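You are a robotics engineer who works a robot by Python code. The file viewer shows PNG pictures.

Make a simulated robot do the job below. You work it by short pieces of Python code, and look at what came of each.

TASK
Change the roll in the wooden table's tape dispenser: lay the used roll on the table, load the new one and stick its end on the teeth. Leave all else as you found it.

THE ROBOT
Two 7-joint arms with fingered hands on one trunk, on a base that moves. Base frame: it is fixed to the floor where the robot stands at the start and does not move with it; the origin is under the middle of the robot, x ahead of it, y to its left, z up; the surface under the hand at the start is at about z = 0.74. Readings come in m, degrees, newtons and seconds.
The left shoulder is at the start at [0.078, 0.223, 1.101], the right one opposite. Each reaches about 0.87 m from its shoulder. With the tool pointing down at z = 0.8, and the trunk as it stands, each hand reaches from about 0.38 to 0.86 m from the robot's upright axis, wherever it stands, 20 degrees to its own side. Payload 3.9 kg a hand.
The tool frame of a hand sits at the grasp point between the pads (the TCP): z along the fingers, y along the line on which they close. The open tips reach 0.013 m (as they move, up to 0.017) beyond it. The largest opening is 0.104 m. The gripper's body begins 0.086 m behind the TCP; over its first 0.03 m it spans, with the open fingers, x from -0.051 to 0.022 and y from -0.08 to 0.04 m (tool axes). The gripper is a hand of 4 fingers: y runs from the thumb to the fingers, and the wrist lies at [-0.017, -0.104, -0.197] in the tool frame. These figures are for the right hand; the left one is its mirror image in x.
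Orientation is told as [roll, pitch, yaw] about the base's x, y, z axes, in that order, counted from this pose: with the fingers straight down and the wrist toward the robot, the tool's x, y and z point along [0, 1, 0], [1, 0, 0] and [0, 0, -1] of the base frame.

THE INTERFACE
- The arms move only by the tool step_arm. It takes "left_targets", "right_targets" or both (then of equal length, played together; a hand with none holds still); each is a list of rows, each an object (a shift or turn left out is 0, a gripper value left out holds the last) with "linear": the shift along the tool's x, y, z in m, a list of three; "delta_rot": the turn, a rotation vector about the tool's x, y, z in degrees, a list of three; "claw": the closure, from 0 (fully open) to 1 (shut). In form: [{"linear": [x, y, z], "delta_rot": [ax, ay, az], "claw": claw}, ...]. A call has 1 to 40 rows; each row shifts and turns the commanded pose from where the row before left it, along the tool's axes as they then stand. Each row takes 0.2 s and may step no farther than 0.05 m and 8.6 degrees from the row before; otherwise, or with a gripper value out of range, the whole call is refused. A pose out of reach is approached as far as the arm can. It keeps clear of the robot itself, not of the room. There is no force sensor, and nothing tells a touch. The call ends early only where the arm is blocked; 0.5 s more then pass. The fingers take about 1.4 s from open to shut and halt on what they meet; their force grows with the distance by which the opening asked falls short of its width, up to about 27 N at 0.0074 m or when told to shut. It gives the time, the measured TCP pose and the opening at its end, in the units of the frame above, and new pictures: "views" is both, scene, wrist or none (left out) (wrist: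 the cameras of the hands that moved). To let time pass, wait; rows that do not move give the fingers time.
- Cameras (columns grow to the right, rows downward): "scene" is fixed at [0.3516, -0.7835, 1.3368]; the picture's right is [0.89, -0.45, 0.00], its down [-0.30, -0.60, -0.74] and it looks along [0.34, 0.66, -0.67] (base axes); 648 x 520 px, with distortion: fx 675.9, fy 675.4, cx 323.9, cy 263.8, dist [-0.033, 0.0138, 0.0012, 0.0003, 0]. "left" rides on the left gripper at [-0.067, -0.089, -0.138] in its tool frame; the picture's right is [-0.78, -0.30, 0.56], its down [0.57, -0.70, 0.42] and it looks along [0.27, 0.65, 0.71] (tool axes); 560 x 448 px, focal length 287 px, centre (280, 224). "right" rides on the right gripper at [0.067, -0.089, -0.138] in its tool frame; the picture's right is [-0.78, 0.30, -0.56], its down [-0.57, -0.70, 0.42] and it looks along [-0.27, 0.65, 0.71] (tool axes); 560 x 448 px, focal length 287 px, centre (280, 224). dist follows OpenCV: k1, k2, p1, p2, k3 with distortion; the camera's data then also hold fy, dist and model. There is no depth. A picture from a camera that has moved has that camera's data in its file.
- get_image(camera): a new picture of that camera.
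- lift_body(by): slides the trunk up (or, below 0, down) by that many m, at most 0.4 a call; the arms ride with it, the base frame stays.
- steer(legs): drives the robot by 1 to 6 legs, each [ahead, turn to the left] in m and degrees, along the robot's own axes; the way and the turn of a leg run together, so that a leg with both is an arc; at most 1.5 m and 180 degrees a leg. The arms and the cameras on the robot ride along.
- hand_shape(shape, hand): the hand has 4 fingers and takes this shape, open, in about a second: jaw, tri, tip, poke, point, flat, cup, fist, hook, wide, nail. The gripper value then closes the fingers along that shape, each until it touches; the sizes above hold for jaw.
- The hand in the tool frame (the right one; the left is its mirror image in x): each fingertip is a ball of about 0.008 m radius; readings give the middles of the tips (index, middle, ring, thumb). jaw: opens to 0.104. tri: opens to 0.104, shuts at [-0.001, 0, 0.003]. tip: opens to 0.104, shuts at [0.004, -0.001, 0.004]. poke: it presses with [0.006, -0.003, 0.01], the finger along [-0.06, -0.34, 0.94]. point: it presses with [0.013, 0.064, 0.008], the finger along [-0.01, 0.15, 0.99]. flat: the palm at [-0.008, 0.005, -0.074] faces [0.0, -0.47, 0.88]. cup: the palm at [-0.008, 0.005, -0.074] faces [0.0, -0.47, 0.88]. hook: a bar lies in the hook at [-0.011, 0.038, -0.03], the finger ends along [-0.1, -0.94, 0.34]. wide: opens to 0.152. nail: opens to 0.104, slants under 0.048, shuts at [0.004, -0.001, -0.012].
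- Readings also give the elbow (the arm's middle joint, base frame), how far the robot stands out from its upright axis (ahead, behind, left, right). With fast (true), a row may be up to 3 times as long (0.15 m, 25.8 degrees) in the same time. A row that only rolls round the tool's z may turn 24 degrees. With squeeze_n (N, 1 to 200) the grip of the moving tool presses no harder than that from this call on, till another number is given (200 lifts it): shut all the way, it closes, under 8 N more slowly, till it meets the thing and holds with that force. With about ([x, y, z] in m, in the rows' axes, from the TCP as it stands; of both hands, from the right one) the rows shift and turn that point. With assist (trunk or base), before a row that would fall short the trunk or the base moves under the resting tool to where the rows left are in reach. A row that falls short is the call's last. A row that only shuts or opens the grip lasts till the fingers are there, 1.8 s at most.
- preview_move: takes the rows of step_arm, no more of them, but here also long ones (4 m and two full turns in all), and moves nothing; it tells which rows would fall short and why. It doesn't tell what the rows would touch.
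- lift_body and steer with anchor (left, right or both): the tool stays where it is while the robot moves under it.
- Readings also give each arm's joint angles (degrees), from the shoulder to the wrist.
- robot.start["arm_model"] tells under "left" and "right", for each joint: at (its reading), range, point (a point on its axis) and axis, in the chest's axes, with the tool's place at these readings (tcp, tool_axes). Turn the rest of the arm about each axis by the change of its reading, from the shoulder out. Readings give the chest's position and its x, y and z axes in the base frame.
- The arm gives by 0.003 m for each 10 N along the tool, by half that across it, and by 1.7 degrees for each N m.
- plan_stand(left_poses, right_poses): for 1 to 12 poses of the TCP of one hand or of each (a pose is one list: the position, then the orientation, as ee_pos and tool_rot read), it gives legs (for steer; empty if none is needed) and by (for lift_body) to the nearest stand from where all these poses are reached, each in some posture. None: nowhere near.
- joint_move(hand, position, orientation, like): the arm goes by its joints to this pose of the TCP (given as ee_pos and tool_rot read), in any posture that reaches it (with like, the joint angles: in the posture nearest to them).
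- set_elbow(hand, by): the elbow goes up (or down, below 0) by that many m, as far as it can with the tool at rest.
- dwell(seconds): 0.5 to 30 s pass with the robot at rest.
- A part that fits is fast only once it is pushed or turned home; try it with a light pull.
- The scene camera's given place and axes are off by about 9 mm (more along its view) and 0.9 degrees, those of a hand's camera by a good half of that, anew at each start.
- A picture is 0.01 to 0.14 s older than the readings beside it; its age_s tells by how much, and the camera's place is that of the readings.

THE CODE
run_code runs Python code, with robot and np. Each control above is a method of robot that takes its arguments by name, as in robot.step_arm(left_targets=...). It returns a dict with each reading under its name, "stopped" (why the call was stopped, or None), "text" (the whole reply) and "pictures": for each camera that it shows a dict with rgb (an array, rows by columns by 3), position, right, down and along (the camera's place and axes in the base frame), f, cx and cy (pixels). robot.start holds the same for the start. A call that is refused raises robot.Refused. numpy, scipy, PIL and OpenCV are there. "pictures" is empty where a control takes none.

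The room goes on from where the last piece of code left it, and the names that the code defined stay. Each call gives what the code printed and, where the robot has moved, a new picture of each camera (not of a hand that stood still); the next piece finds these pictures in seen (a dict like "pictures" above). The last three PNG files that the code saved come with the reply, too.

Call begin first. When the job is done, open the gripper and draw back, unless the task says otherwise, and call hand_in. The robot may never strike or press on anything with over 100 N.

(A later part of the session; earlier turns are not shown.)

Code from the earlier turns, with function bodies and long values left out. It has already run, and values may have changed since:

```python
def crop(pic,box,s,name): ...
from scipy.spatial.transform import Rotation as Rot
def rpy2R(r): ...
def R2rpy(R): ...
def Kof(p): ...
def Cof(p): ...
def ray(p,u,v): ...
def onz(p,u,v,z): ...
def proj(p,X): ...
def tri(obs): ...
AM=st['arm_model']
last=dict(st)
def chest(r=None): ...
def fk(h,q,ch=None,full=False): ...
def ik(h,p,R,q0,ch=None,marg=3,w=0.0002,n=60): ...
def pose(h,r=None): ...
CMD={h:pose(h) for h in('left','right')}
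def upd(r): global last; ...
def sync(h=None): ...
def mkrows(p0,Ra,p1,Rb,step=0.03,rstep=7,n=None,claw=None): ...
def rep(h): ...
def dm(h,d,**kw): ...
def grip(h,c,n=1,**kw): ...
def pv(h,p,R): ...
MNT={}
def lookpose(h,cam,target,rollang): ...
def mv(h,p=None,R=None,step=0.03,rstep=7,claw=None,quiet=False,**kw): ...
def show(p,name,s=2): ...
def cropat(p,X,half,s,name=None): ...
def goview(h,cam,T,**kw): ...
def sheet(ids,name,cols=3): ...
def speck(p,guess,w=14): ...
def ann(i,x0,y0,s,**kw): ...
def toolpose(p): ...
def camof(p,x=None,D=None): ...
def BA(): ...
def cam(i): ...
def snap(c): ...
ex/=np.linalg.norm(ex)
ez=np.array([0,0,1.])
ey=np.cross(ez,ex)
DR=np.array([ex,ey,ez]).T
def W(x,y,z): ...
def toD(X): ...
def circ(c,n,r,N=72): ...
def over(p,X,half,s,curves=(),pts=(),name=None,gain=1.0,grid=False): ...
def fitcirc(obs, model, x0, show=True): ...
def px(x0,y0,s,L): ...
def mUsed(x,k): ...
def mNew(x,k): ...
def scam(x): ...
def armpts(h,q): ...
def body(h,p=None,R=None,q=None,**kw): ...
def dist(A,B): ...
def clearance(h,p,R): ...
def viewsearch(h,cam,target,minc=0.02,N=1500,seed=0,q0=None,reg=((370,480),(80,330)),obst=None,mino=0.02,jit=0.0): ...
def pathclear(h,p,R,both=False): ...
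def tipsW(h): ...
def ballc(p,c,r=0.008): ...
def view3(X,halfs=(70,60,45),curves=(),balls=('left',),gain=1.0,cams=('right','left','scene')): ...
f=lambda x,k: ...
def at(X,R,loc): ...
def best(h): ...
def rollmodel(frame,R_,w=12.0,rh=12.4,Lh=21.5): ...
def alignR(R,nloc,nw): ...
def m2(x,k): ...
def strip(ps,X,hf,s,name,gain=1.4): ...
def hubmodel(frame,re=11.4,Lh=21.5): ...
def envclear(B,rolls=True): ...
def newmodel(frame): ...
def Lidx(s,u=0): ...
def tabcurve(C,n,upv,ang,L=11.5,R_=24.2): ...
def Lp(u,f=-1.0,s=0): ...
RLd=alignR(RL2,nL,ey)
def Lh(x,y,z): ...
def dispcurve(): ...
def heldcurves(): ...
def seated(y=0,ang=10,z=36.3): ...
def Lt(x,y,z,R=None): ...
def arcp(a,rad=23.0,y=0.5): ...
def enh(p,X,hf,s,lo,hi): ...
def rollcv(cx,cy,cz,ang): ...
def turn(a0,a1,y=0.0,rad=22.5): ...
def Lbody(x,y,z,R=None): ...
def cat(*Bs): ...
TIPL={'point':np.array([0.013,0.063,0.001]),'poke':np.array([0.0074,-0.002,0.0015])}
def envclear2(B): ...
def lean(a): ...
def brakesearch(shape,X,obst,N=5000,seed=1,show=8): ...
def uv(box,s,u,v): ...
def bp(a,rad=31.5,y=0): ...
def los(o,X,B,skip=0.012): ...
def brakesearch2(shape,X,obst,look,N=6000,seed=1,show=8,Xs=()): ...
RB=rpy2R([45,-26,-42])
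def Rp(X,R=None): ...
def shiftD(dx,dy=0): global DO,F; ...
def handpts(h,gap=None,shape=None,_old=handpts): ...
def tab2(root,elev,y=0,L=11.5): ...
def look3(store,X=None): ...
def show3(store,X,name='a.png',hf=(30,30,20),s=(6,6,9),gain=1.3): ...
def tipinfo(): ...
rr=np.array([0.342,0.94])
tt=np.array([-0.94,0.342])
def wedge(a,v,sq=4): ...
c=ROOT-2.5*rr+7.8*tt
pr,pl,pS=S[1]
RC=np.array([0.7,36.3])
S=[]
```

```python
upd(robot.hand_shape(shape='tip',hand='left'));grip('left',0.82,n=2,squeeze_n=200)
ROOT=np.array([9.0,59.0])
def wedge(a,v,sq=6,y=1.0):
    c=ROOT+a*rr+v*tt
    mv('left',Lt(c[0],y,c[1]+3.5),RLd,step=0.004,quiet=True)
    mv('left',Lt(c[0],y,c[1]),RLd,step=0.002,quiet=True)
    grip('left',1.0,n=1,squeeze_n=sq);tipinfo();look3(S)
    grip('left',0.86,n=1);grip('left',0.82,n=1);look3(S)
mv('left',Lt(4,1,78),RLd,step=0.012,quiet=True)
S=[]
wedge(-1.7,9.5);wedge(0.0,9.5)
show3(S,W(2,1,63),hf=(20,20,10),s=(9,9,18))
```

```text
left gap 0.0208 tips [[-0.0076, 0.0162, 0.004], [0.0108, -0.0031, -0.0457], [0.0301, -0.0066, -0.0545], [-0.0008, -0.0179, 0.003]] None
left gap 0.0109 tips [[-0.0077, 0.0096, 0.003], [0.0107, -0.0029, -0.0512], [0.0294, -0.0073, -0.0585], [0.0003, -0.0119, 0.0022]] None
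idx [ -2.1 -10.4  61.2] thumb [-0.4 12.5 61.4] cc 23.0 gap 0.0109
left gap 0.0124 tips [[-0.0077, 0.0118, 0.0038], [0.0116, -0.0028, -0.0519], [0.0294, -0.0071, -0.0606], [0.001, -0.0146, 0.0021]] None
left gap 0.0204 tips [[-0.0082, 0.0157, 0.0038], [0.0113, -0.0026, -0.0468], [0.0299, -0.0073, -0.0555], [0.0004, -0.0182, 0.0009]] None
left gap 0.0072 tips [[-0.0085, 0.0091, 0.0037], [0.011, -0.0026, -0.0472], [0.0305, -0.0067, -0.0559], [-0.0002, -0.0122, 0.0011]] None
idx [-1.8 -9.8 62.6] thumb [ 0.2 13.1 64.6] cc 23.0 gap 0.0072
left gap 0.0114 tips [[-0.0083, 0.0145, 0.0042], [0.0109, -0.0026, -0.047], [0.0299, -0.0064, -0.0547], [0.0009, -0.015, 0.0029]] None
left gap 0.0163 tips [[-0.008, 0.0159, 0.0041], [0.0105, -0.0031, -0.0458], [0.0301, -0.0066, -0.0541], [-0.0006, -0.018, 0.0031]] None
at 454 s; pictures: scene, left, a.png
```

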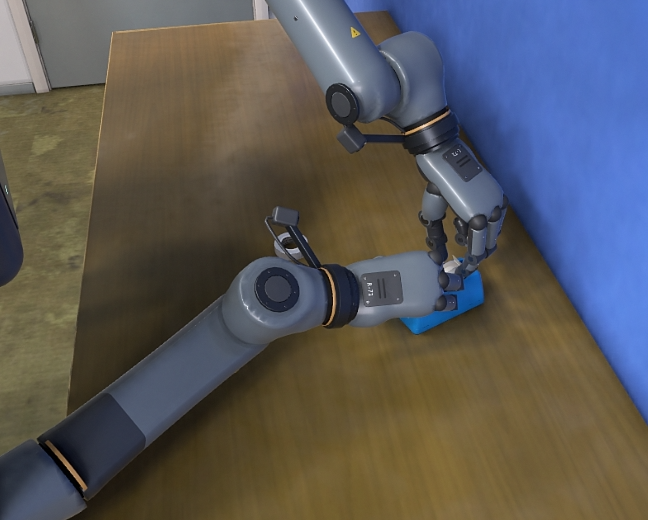

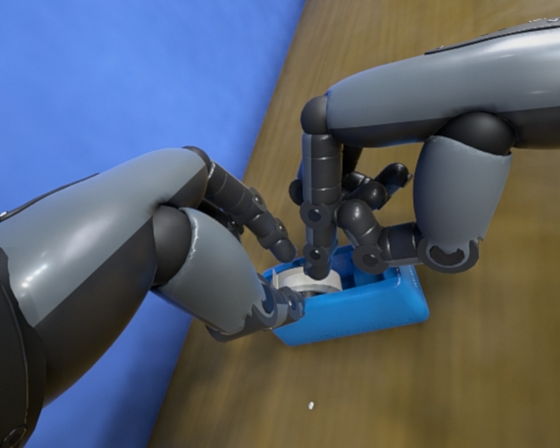

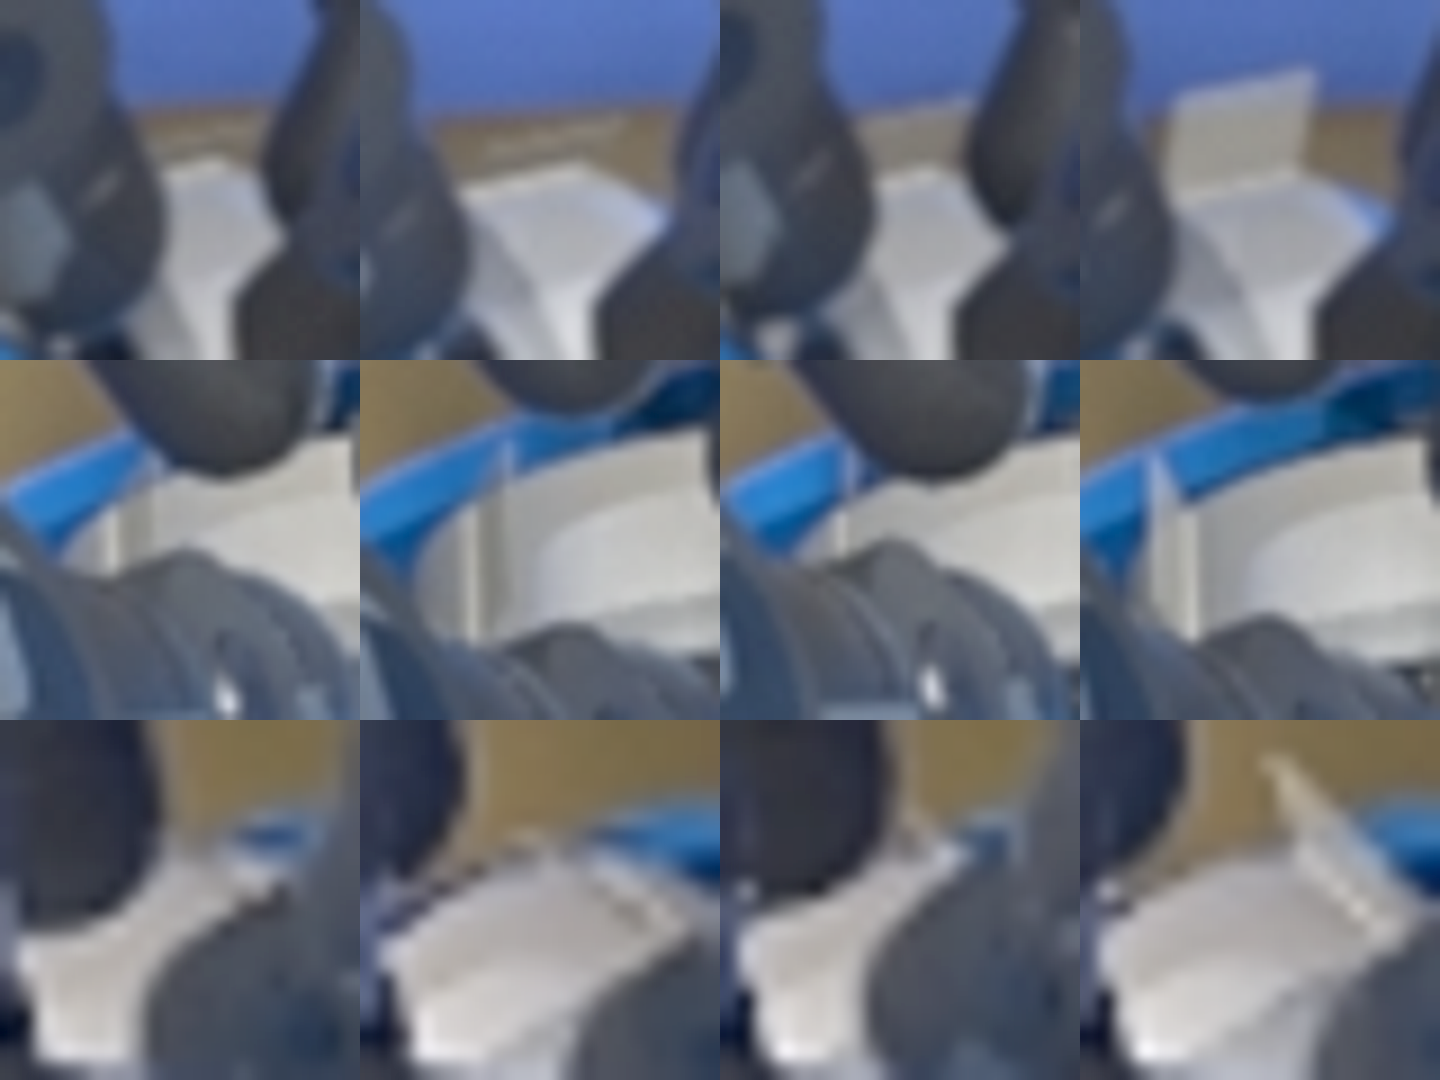

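```python
mv('left',Lt(2,1,85),RLd,step=0.006,quiet=True)
mv('left',Lt(25,20,115),RLd,step=0.015,quiet=True)
grip('left',1.0,n=2,squeeze_n=10);upd(robot.dwell(seconds=0.5));print(last['left_fingertips'])
grip('left',0.92,n=2);print(last['left_fingertips'])
grip('left',0.86,n=2);print(last['left_fingertips'])
ps=view3(W(8,1,62),halfs=(22,22,14),curves=[tab2((9,59),88,1)],gain=1.1,balls=())
```

```text
left gap 0.0 tips [[-0.007, 0.0012, 0.0034], [0.0117, -0.0022, -0.0495], [0.0297, -0.0064, -0.0565], [0.0017, -0.0067, 0.0034]] None
[[-0.007, 0.0018, 0.004], [0.0109, -0.0038, -0.0473], [0.0297, -0.007, -0.0542], [0.0018, -0.008, 0.0029]]
left gap 0.0056 tips [[-0.0081, 0.0125, 0.0057], [0.0105, -0.0033, -0.0464], [0.0297, -0.007, -0.0542], [0.0006, -0.0117, 0.0029]] None
[[-0.0081, 0.0125, 0.0057], [0.0105, -0.0033, -0.0464], [0.0297, -0.007, -0.0542], [0.0006, -0.0117, 0.0029]]
left gap 0.0117 tips [[-0.0083, 0.014, 0.0052], [0.0105, -0.0033, -0.0464], [0.0297, -0.007, -0.0542], [-0.0002, -0.0161, 0.0024]] None
[[-0.0083, 0.014, 0.0052], [0.0105, -0.0033, -0.0464], [0.0297, -0.007, -0.0542], [-0.0002, -0.0161, 0.0024]]
a.png id 425 box (235, 231, 279, 275) scale 21
b.png id 426 box (320, 249, 364, 293) scale 21
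c.png id 427 box (442, 248, 470, 276) scale 34
at 460 s; pictures: scene, left, a.png, b.png, c.png
```

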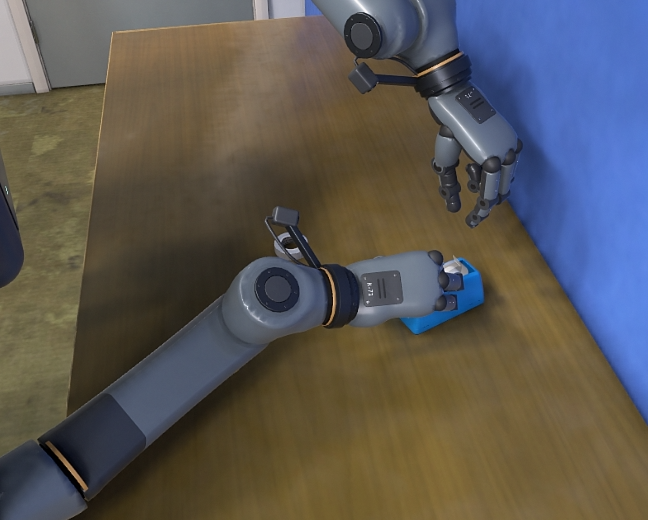

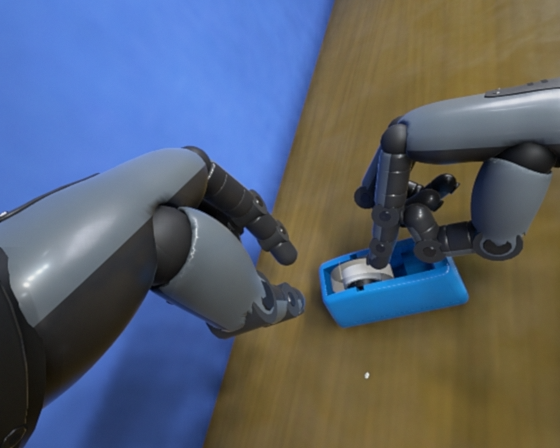

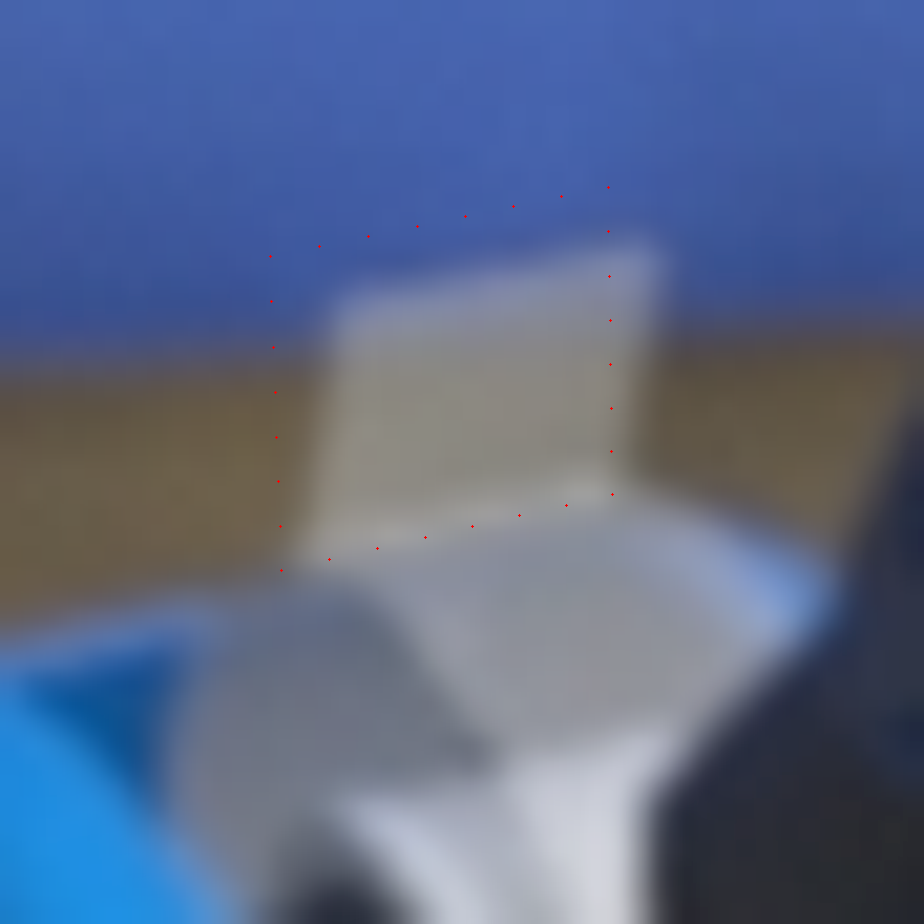

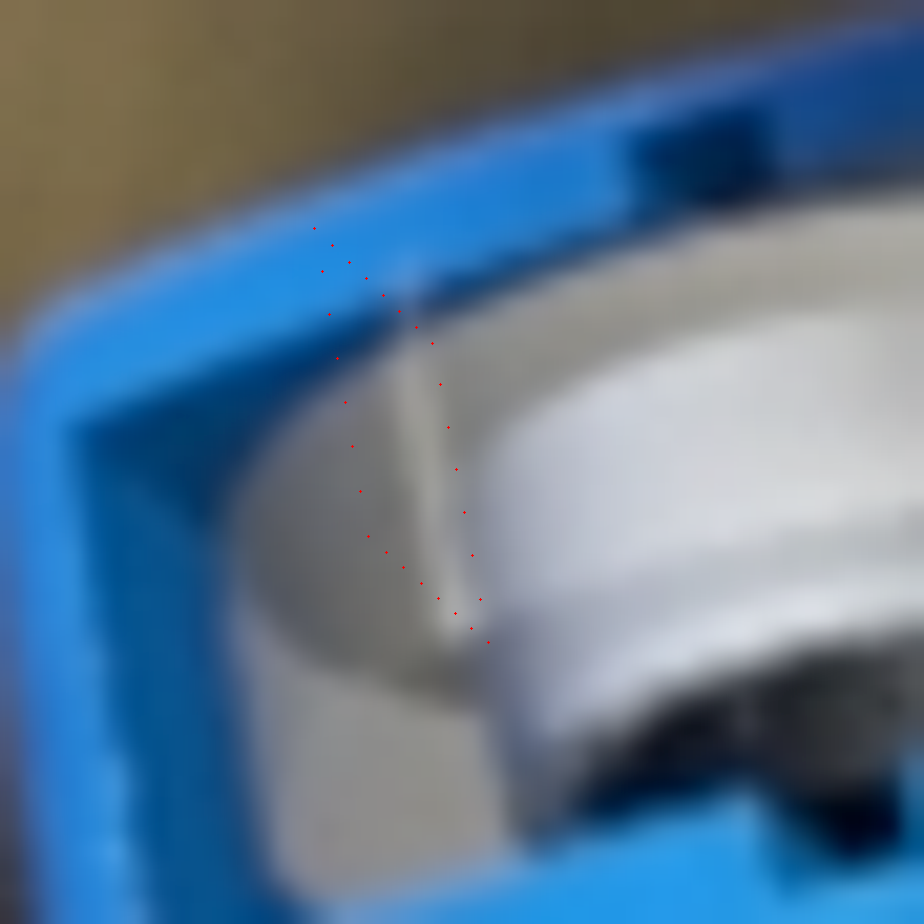

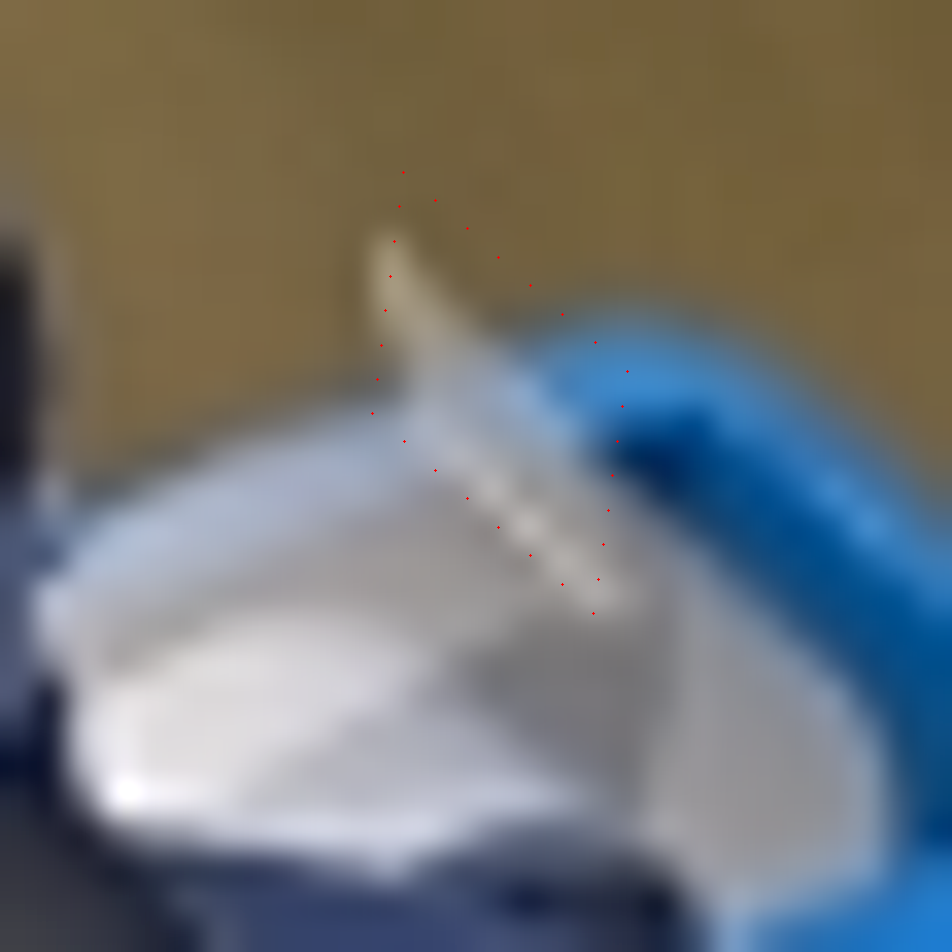

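```python
grip('left',0.82,n=1)
print(pathclear('left',Lt(0,0.5,68),RLd,True))
mv('left',Lt(4,0.5,88),RLd,step=0.012,quiet=True)
mv('left',Lt(-0.5,0.5,76),RLd,step=0.006,quiet=True)
mv('left',Lt(-0.5,0.5,67.0),RLd,step=0.003,quiet=True)
S=[];look3(S)
grip('left',0.95,n=2,squeeze_n=2);tipinfo();look3(S)
mv('left',Lt(3.5,0.5,67.2),RLd,step=0.002,quiet=True);tipinfo();look3(S)
mv('left',Lt(6.8,0.5,66.8),RLd,step=0.002,quiet=True);tipinfo();look3(S)
show3(S,W(6,1,66),hf=(20,20,10),s=(9,9,18))
```

```text
left gap 0.0152 tips [[-0.008, 0.0163, 0.0035], [0.0105, -0.0033, -0.0464], [0.0297, -0.007, -0.0542], [0.0016, -0.018, 0.0026]] None
(np.float64(-0.0013), np.float64(0.009))
left gap 0.0033 tips [[-0.0084, 0.0094, 0.0044], [0.0114, -0.0037, -0.0446], [0.0297, -0.007, -0.0531], [0.0005, -0.011, 0.0029]] None
idx [ -3.2 -11.2  65.5] thumb [-0.4 10.9 66.5] cc 22.3 gap 0.0033
idx [  0.3 -11.1  66.3] thumb [ 3.2 11.  67.4] cc 22.3 gap 0.0031
idx [  3.7 -10.9  66.4] thumb [ 6.9 11.8 68.2] cc 23.0 gap 0.0044
at 467 s; pictures: scene, left, a.png
```

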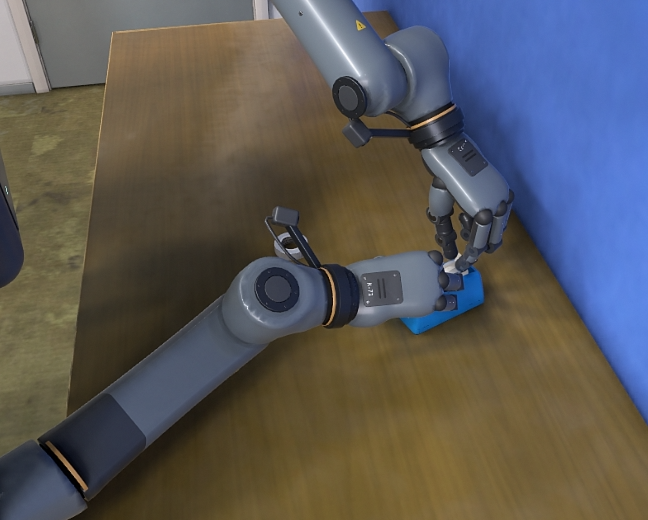

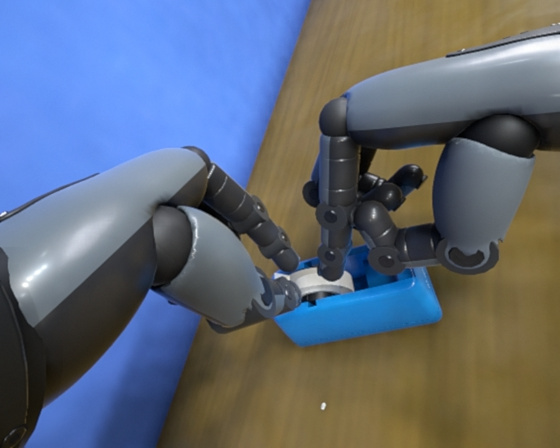

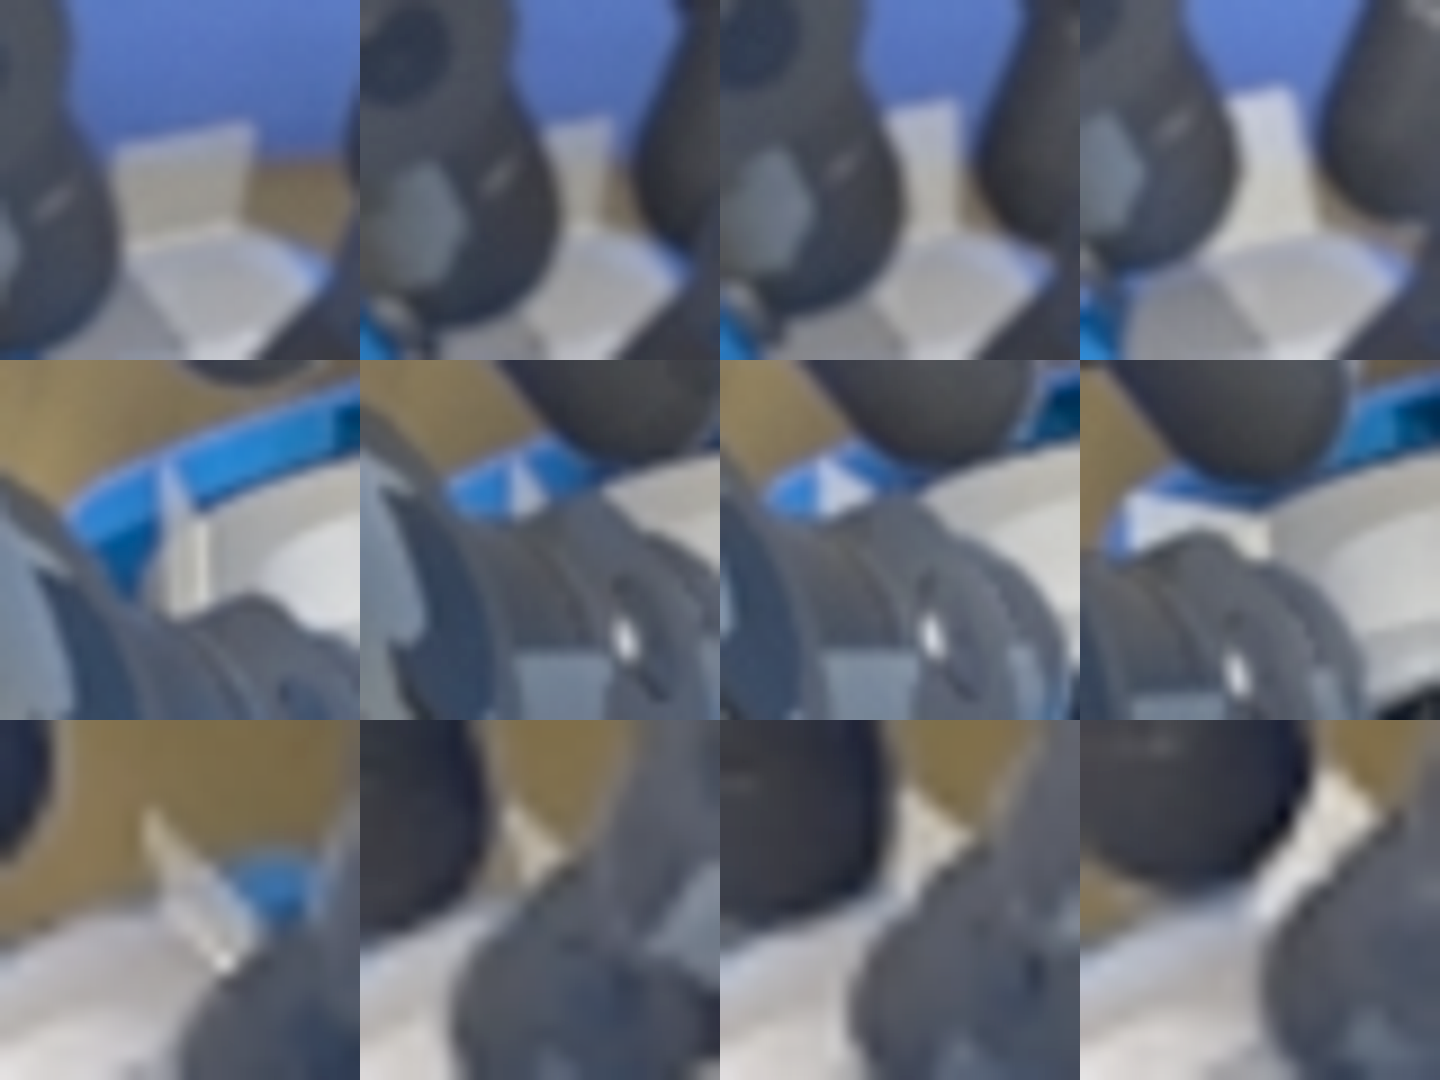

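```python
mv('left',Lt(4.0,0.5,68),RLd,step=0.003,quiet=True)
grip('left',0.84,n=1)
mv('left',Lt(4,0.5,90),RLd,step=0.008,quiet=True)
mv('left',Lt(25,20,115),RLd,step=0.015,quiet=True)
S=[];look3(S)
for a,r in((47,32.4),(52,32.9),(56,33.3)):
    mv('right',Rp(bp(a,r,0)),RB,step=0.003,quiet=True);look3(S)
    t=toD(tipsW('right')[0]);print(a,r,t.round(1),round(np.hypot(t[0]-RC[0],t[2]-RC[1]),1),last['right_fingertips'][0])
ps=view3(W(5,1,62),halfs=(22,22,14),curves=[tab2((4,60.3),95,0.5)],gain=1.1,balls=())
```

```text
left gap 0.014 tips [[-0.0081, 0.0149, 0.0037], [0.0114, -0.0037, -0.0446], [0.0297, -0.007, -0.0531], [-0.0003, -0.0169, 0.0028]] None
47 32.4 [-22.6   0.2  56.2] 30.6 [0.0072, 0.0019, 0.004]
52 32.9 [-25.3   1.9  54.4] 31.7 [0.0072, -0.0004, 0.0033]
56 33.3 [-29.8   1.5  52.9] 34.7 [0.0067, 0.0008, 0.0027]
a.png id 452 box (234, 221, 278, 265) scale 21
b.png id 453 box (324, 248, 368, 292) scale 21
c.png id 454 box (440, 248, 468, 276) scale 34
at 473 s; pictures: scene, right, left, a.png, b.png, c.png
```

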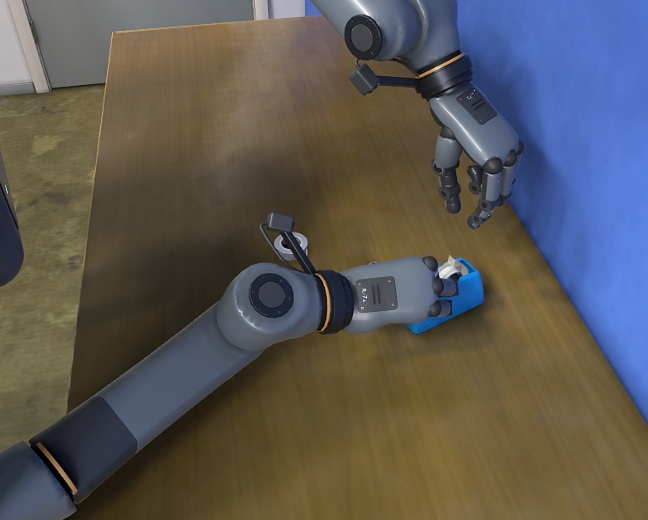

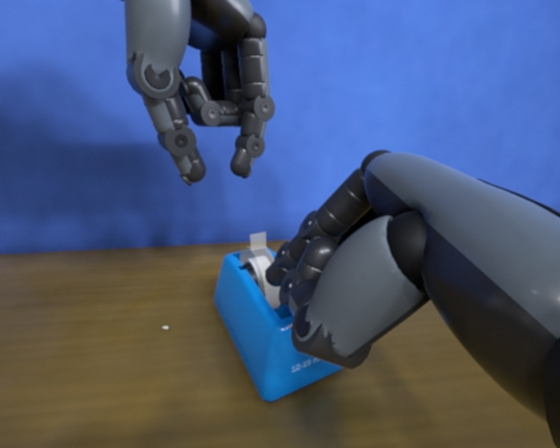

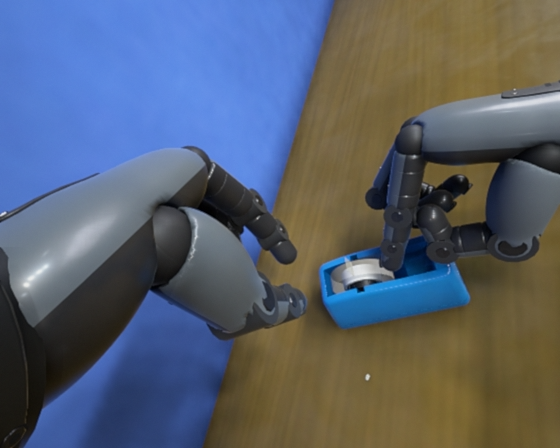

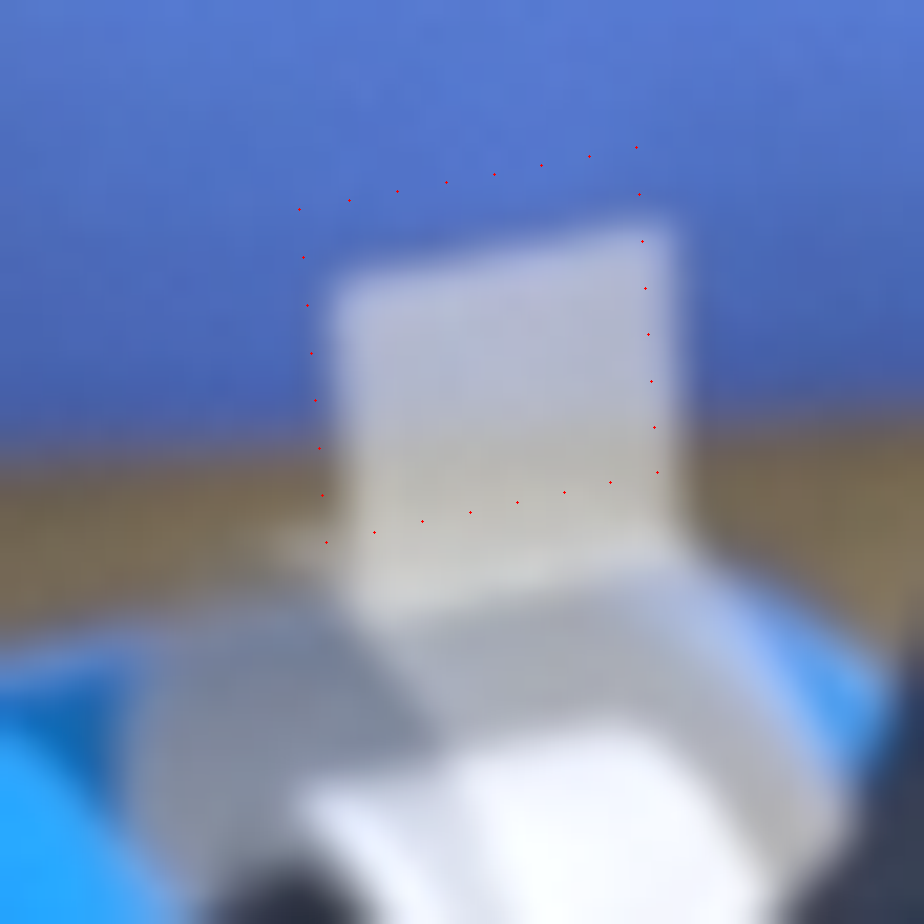

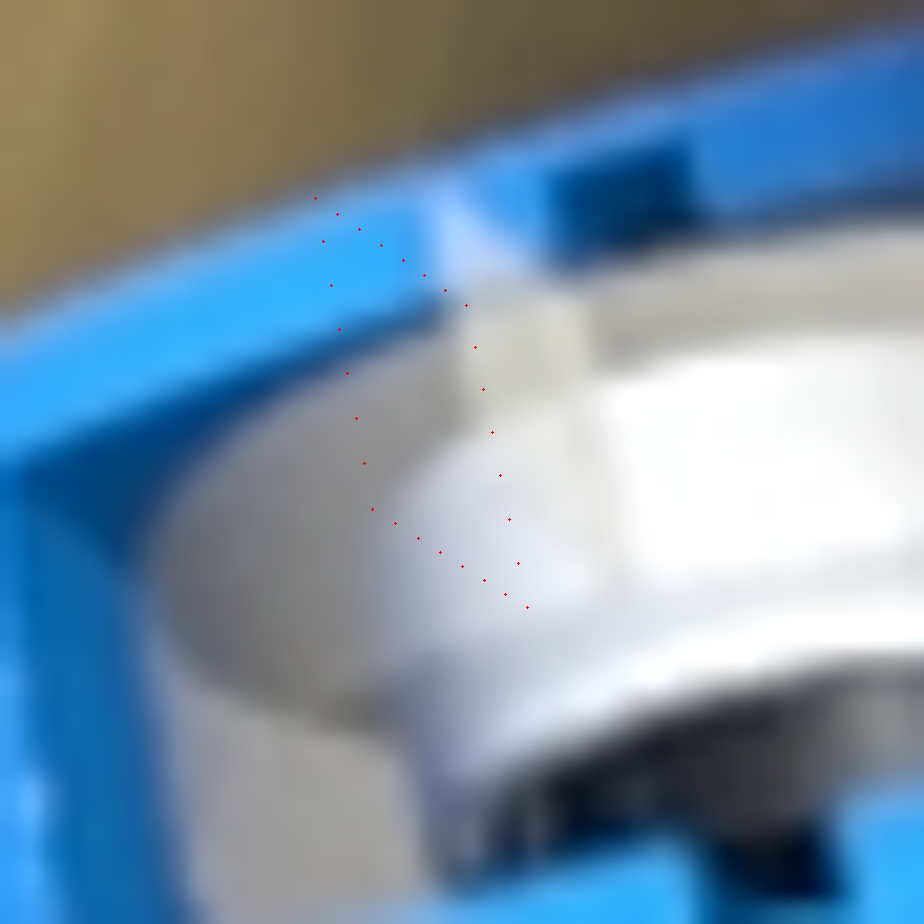

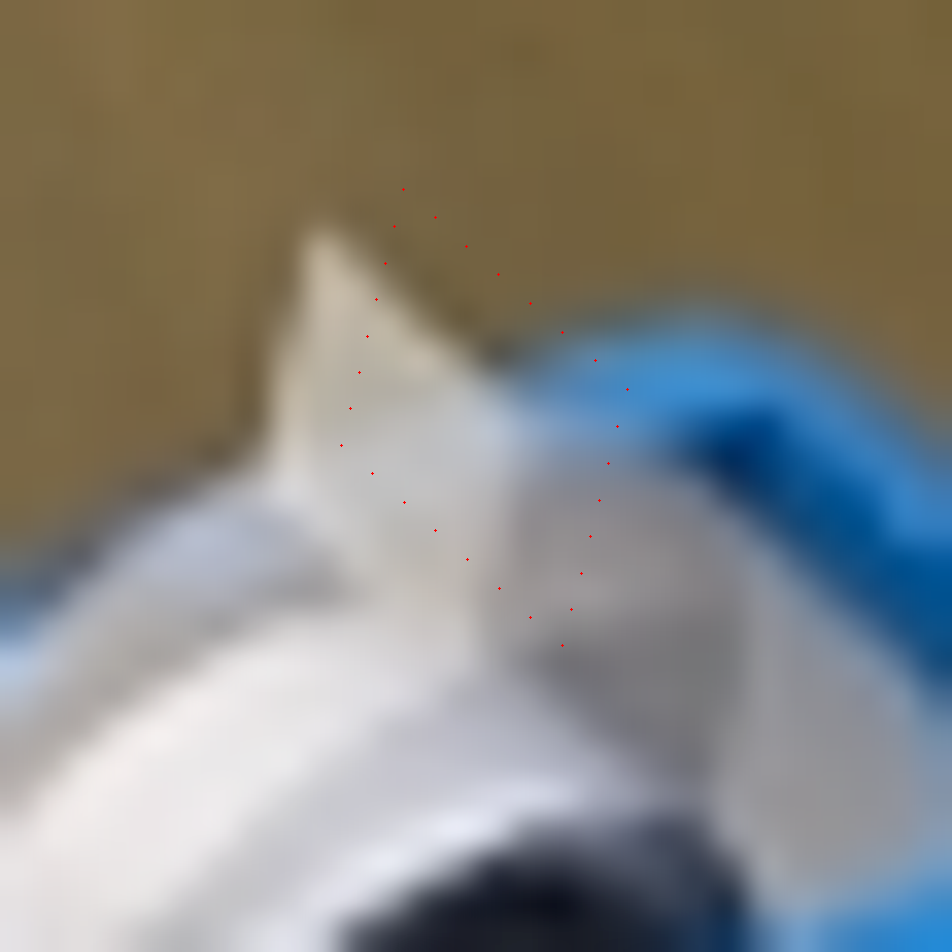

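```python
PS=np.array([-0.0034,-0.0015,0.0035]);NL=np.array([-np.sin(np.radians(35)),np.cos(np.radians(35)),0])
def Rflat(sgn,roll,tilt=0,h='left'):
    n=NL*( [1,1,1] if h=='left' else [-1,1,1]);z=np.array([0,0,1.]);A=np.c_[n,z,np.cross(n,z)]
    nw=sgn*ex;zw=-ez;Bm=np.c_[nw,zw,np.cross(nw,zw)]
    return Rot.from_rotvec(-ey*np.radians(tilt)).as_matrix()@Rot.from_rotvec(-ex*np.radians(roll)).as_matrix()@Bm@A.T
RBody=body('right')
rng=np.random.default_rng(0);rg=np.array(AM['left']['range']);print(rg.tolist())
for sgn in(1,-1):
  for roll in(0,20,40,55):
    R=Rflat(sgn,roll);p=at(W(0,1,68),R,PS);sols=[]
    for q0 in [last['left_joint angles']]+[rng.uniform(rg[:,0],rg[:,1]) for _ in range(12)]:
        q,e=ik('left',p,R,q0,marg=5)
        if e<1e-3:
            q2,e2=ik('left',at(W(-78,0,45),R,PS),R,q,marg=5)
            B=body('left',p,R,q,gap=0.012,shape='tip')
            sols.append((np.abs(q-last['left_joint angles']).max(),q,e2,dist(B,RBody),envclear2((B[0][1:],B[1][1:]))))
    sols.sort(key=lambda t:t[0])
    print(sgn,roll,R2rpy(R).round(0),'z',(R[:,2]@DR).round(2),'cam',toD(p+R@MNT['left'][0]).round(0),len(sols))
    for s in sols[:2]: print('     ',s[1].round(0),round(s[2],4),round(s[3],4),round(s[4],4))
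```

```text
[[-66.0, 170.0], [-23.0, 147.0], [-147.0, 147.0], [2.0, 144.0], [-164.0, 164.0], [-115.0, 115.0], [-172.0, 172.0]]
1 0 [ 0.  0. 40.] z [ 0.  0. -1.] cam [ -35. -101.  210.] 7
      [  53.  -18.  -27.   64.  157.  108. -102.] 0.0166 0.0011 0.0115
      [  78.    0.  -80.   70.   46. -102.  124.] 0.0 0.0011 0.0115
1 20 [-17.  11.  38.] z [ 0.   -0.34 -0.94] cam [-35. -47. 236.] 6
      [ 55.   4. -61.  84.  21. -98. 119.] 0.0 0.0016 0.013
      [ 36. -18. -39.  76. -15. -97.  95.] 0.0 0.0016 0.013
1 40 [-35.  22.  33.] z [ 0.   -0.64 -0.77] cam [-35.  14. 242.] 8
      [ 33.   0. -47.  93.   5. -85. 111.] 0.0 0.0022 0.0142
      [ 39.   7. -53.  94.  12. -84. 118.] 0.0 0.0022 0.0142
1 55 [-49.  28.  27.] z [ 0.   -0.82 -0.57] cam [-35.  58. 233.] 7
      [ 52.  29. -72. 103.  25. -58. 145.] 0.0 0.0026 0.0119
      [ 55.  30. -75. 103.  26. -57. 149.] 0.0 0.0026 0.0119
-1 0 [   0.    0. -140.] z [ 0.  0. -1.] cam [ 35. 103. 210.] 0
-1 20 [  17.  -11. -142.] z [ 0.   -0.34 -0.94] cam [ 35. 146. 166.] 6
      [  66.    1.  -35.   47.   91.  -89. -100.] 0.0 -0.0015 0.01
      [  83.   10.  -74.   43.  135.  -75. -108.] 0.0 -0.0015 0.01
-1 40 [  35.  -22. -147.] z [ 0.   -0.64 -0.77] cam [ 35. 171. 111.] 10
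      [  95.   11. -142.   51.   46.   73.   14.] 0.0 -0.0008 0.0086
      [  57.    6.  -32.   54.  102.  -84. -113.] 0.0 -0.0008 0.0086
-1 55 [  49.  -28. -153.] z [ 0.   -0.82 -0.57] cam [ 35. 176.  65.] 11
      [  84.   14. -130.   47.   41.   76.    5.] 0.0 -0.0002 0.0077
      [  88.   11. -140.   49.   53.   79.    1.] 0.0 -0.0002 0.0077
at 473 s; pictures: none, as the robot has not moved
```

```python
RF=Rflat(1,45)
def Lf(x,y,z,R=None): return at(W(x,y,z),RF if R is None else R,PS)
pA=np.array([0.68,-0.16,0.98]);print(pathclear('left',pA,RLd,True))
mv('left',pA,RLd)
qs=np.array(last['left_joint angles'])
pB=np.array([0.68,-0.18,0.97])
qB,e=ik('left',pB,RF,[42,12,-57,95,15,-78,125],marg=8);print(qB.round(0),e)
RBody=body('right')
for t in np.linspace(0,1,9):
    q=qs+(qB-qs)*t;p,R=fk('left',q);B=body('left',p,R,q);print(round(t,2),p.round(3),round(envclear(B),3),round(dist(B,RBody),3))
```

```text
(np.float64(0.0459), np.float64(0.055))
left pos [ 0.6812 -0.1601  0.9798] rot [-0.4, -1.2, -68.9] gap 0.0141 err mm [ 1.2 -0.1 -0.2] deg [ 0.   0.1 -0.1] q [127.3, 66.4, -115.0, 121.7, 127.8, -28.6, -10.6] t 474.8
[  34.   26.  -32.  133.   32. -106.  115.] 2.1300841480313905e-07
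0.0 [ 0.681 -0.161  0.98 ] 0.211 0.154
0.12 [ 0.638 -0.183  0.936] 0.168 0.093
0.25 [ 0.602 -0.206  0.908] 0.142 0.047
0.38 [ 0.577 -0.233  0.897] 0.132 0.01
0.5 [ 0.566 -0.259  0.901] 0.13 -0.013
0.62 [ 0.572 -0.279  0.92 ] 0.134 0.004
0.75 [ 0.597 -0.28   0.945] 0.144 0.034
0.88 [ 0.638 -0.249  0.967] 0.162 0.078
1.0 [ 0.68 -0.18  0.97] 0.114 0.14
at 475 s; pictures: scene, left
```

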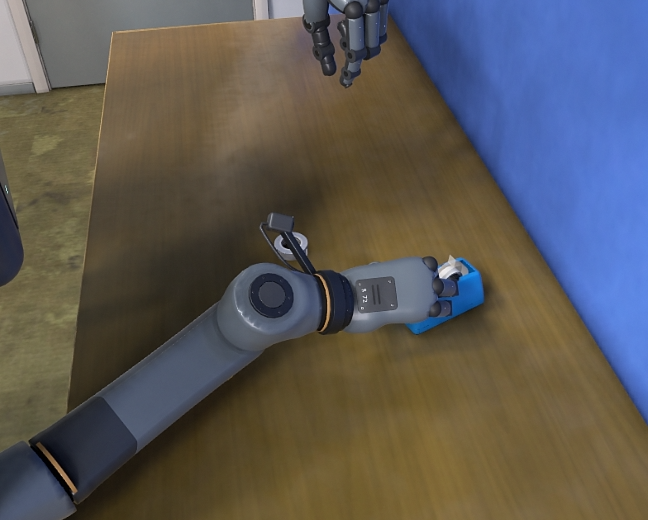

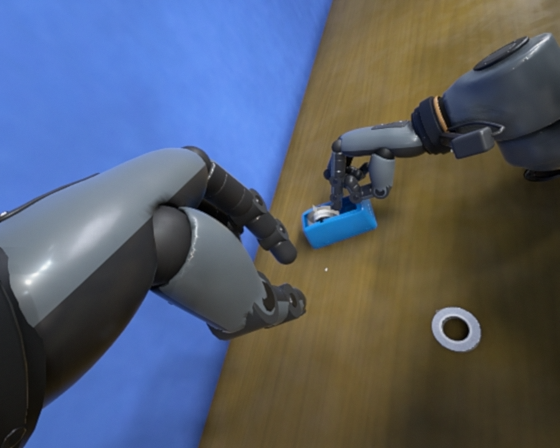

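```python
pB=np.array([0.75,-0.17,0.96])
rows=mkrows(CMD['left'][0],CMD['left'][1],pB,RF,0.03,7)
r=robot.preview_move(left_targets=rows);print(len(rows),r['text'][:1200])
print(pathclear('left',pB,RF,True))
```

```text
17 every row is in reach
left fingertips at the last pose, as now bent (base frame): [[0.767, -0.17, 0.956], [0.739, -0.134, 0.987], [0.723, -0.12, 0.984], [0.737, -0.18, 0.965]]
(np.float64(0.1721), np.float64(0.1541))
at 475 s; pictures: scene
```

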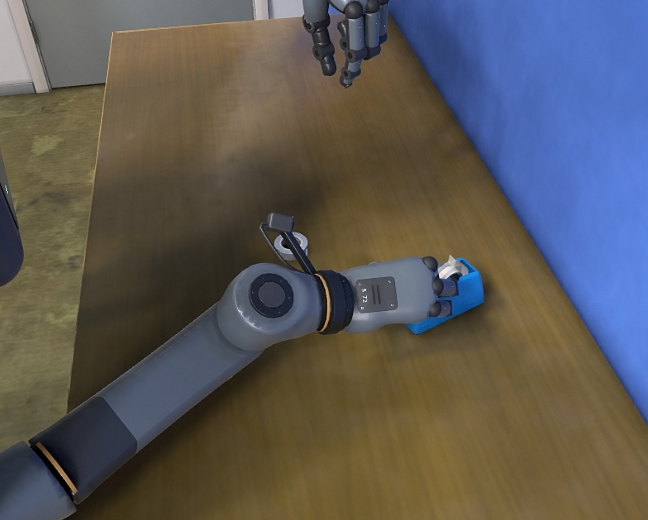

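```python
mv('left',pB,RF)
p_=Lf(12,10,118);print(pathclear('left',p_,RF,True))
rows=mkrows(CMD['left'][0],CMD['left'][1],p_,RF,0.03,7)+mkrows(p_,RF,Lf(0,1,68),RF,0.03,7)+mkrows(Lf(0,1,68),RF,Lf(-80,0,45),RF,0.03,7)
print(robot.preview_move(left_targets=rows)['text'][:600])
if min(pathclear('left',p_,RF,True))>0.015: mv('left',p_,RF)
print(last['left_elbow'],last['chest position'])
```

```text
left pos [ 0.7516 -0.1703  0.9614] rot [-39.0, 24.1, 31.2] gap 0.0141 err mm [ 1.6 -0.3  1.4] deg [ 0.2  0.3 -0.2] q [50.1, 47.4, -43.1, 122.4, 50.3, -83.4, 123.0] t 480.5
(np.float64(0.0446), np.float64(0.0387))
every row is in reach
left fingertips at the last pose, as now bent (base frame): [[0.673, -0.338, 0.781], [0.645, -0.302, 0.812], [0.629, -0.288, 0.808], [0.643, -0.348, 0.79]]
left pos [ 0.7471 -0.3216  0.8561] rot [-38.8, 24.0, 31.3] gap 0.0141 err mm [-0.8 -1.  -1.8] deg [ 0.4  0.3 -0.2] q [54.9, 23.9, -62.8, 102.7, 31.9, -76.9, 133.7] t 482.4
[0.5153, 0.0923, 0.9643] [0.1777, -0.1793, 1.1021]
at 482 s; pictures: scene, left
```

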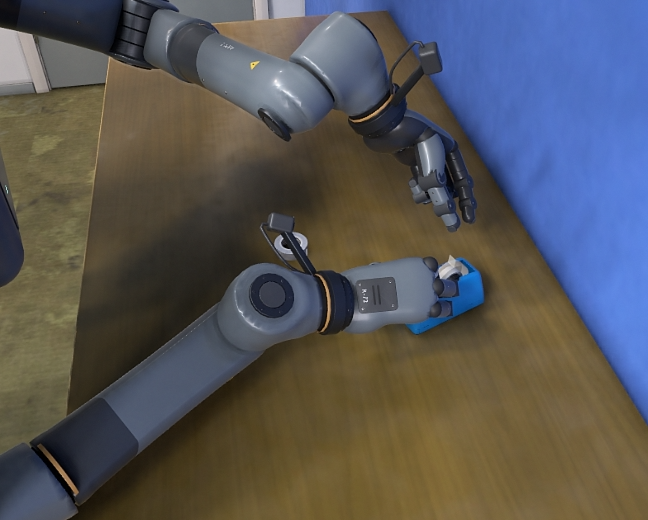

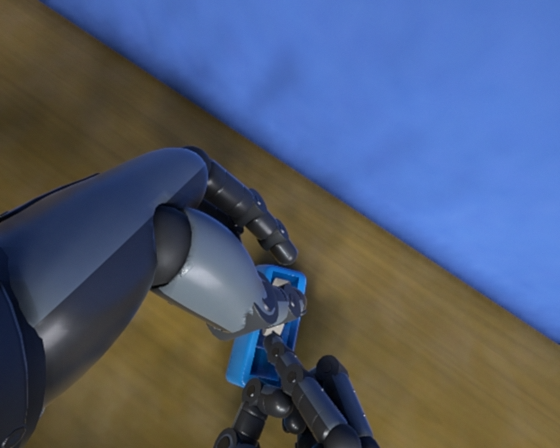

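```python
S=[];look3(S)
for r in(34.3,35.3,37.5):
    mv('right',Rp(bp(56,r,0)),RB,step=0.001,quiet=True);upd(robot.dwell(seconds=1.0));look3(S)
show3(S,W(0,1,62),hf=(24,24,12),s=(7,7,14))
```

```text
at 487 s; pictures: scene, right, a.png
```

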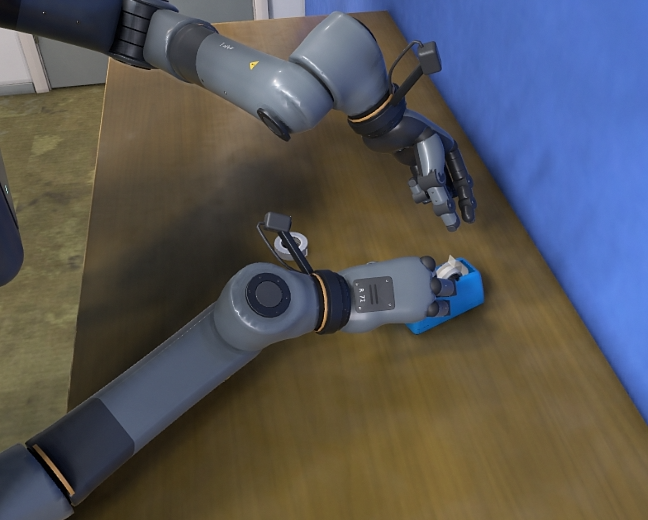

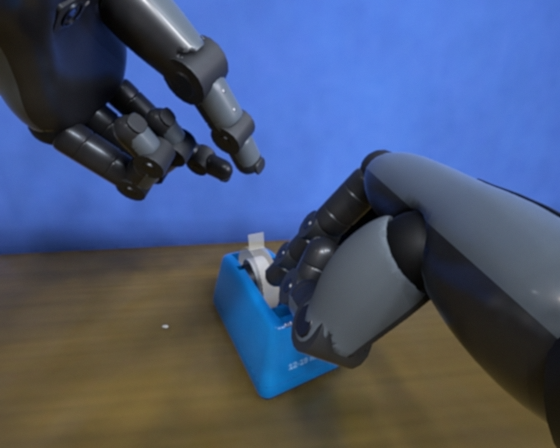

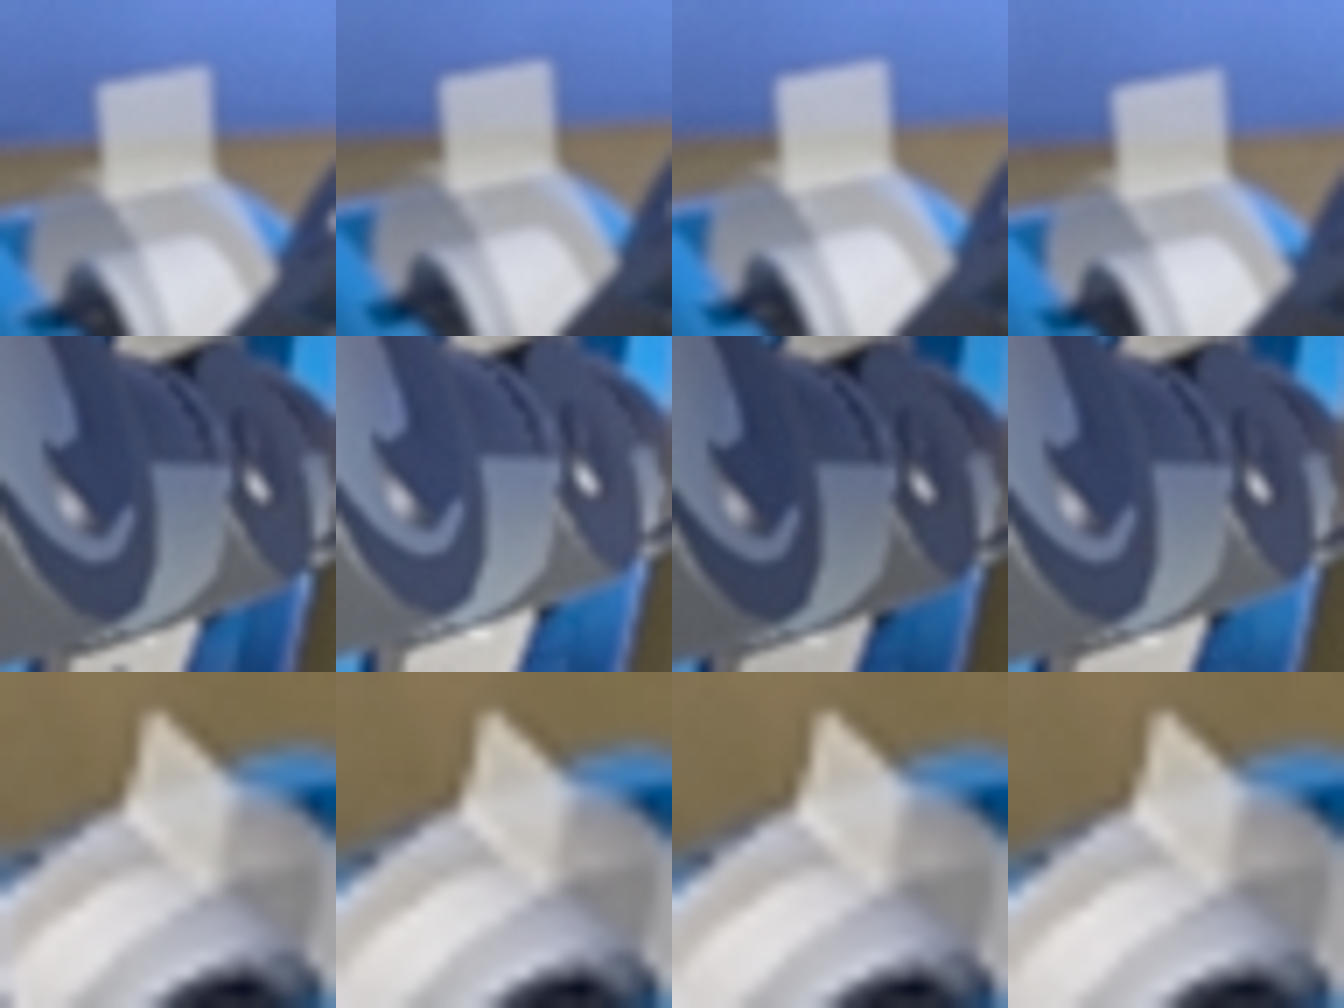

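```python
mv('right',Rp(W(-40,-3,72)),RB,step=0.006,quiet=True)
mv('right',Rp(W(-70,-70,110)),RB,step=0.02,quiet=True)
def Lfb(x,y,z,R=None):
    R=RF if R is None else R
    p=Lf(x,y,z,R);q,e=ik('left',p,R,last['left_joint angles']);return body('left',p,R,q,gap=0.01,shape='tip')
OB=cat(Lfb(0,1,68),Lfb(-40,0,62),Lfb(-80,0,48),Lfb(12,10,118))
VV=[]
for c in (W(-35,-110,95),W(-50,-100,85),W(-70,-90,90),W(-30,-130,110)):
    VV.append(viewsearch('right',c,W(-30,0,55),jit=0.015,N=3000,reg=((390,480),(110,330)),obst=OB,mino=0.02,minc=0.018))
```

```text
view [ 0.8311 -0.3454  0.8074] [-23. -33.  84.] [ 38.  55. -55.  69. -22.  45.  57.] [ 93. 113.] clear 0.029 cam [ 0.7028 -0.4629  0.8438]
view [ 0.8306 -0.3549  0.801 ] [-21. -36.  75.] [ 27.  50. -38.  71. -36.  41.  66.] [ 93. 113.] clear 0.026 cam [ 0.687  -0.4542  0.8338]
view [ 0.8203 -0.3689  0.7809] [ -9. -32.  54.] [ 25.  56. -43.  81. -36.  23.  82.] [103. 145.] clear 0.019 cam [ 0.6647 -0.4311  0.8398]
view [ 0.8314 -0.36    0.8173] [-23. -30.  87.] [ 43.  59. -61.  68. -18.  49.  55.] [ 93. 113.] clear 0.027 cam [ 0.7095 -0.4824  0.8588]
at 489 s; pictures: scene, right
```

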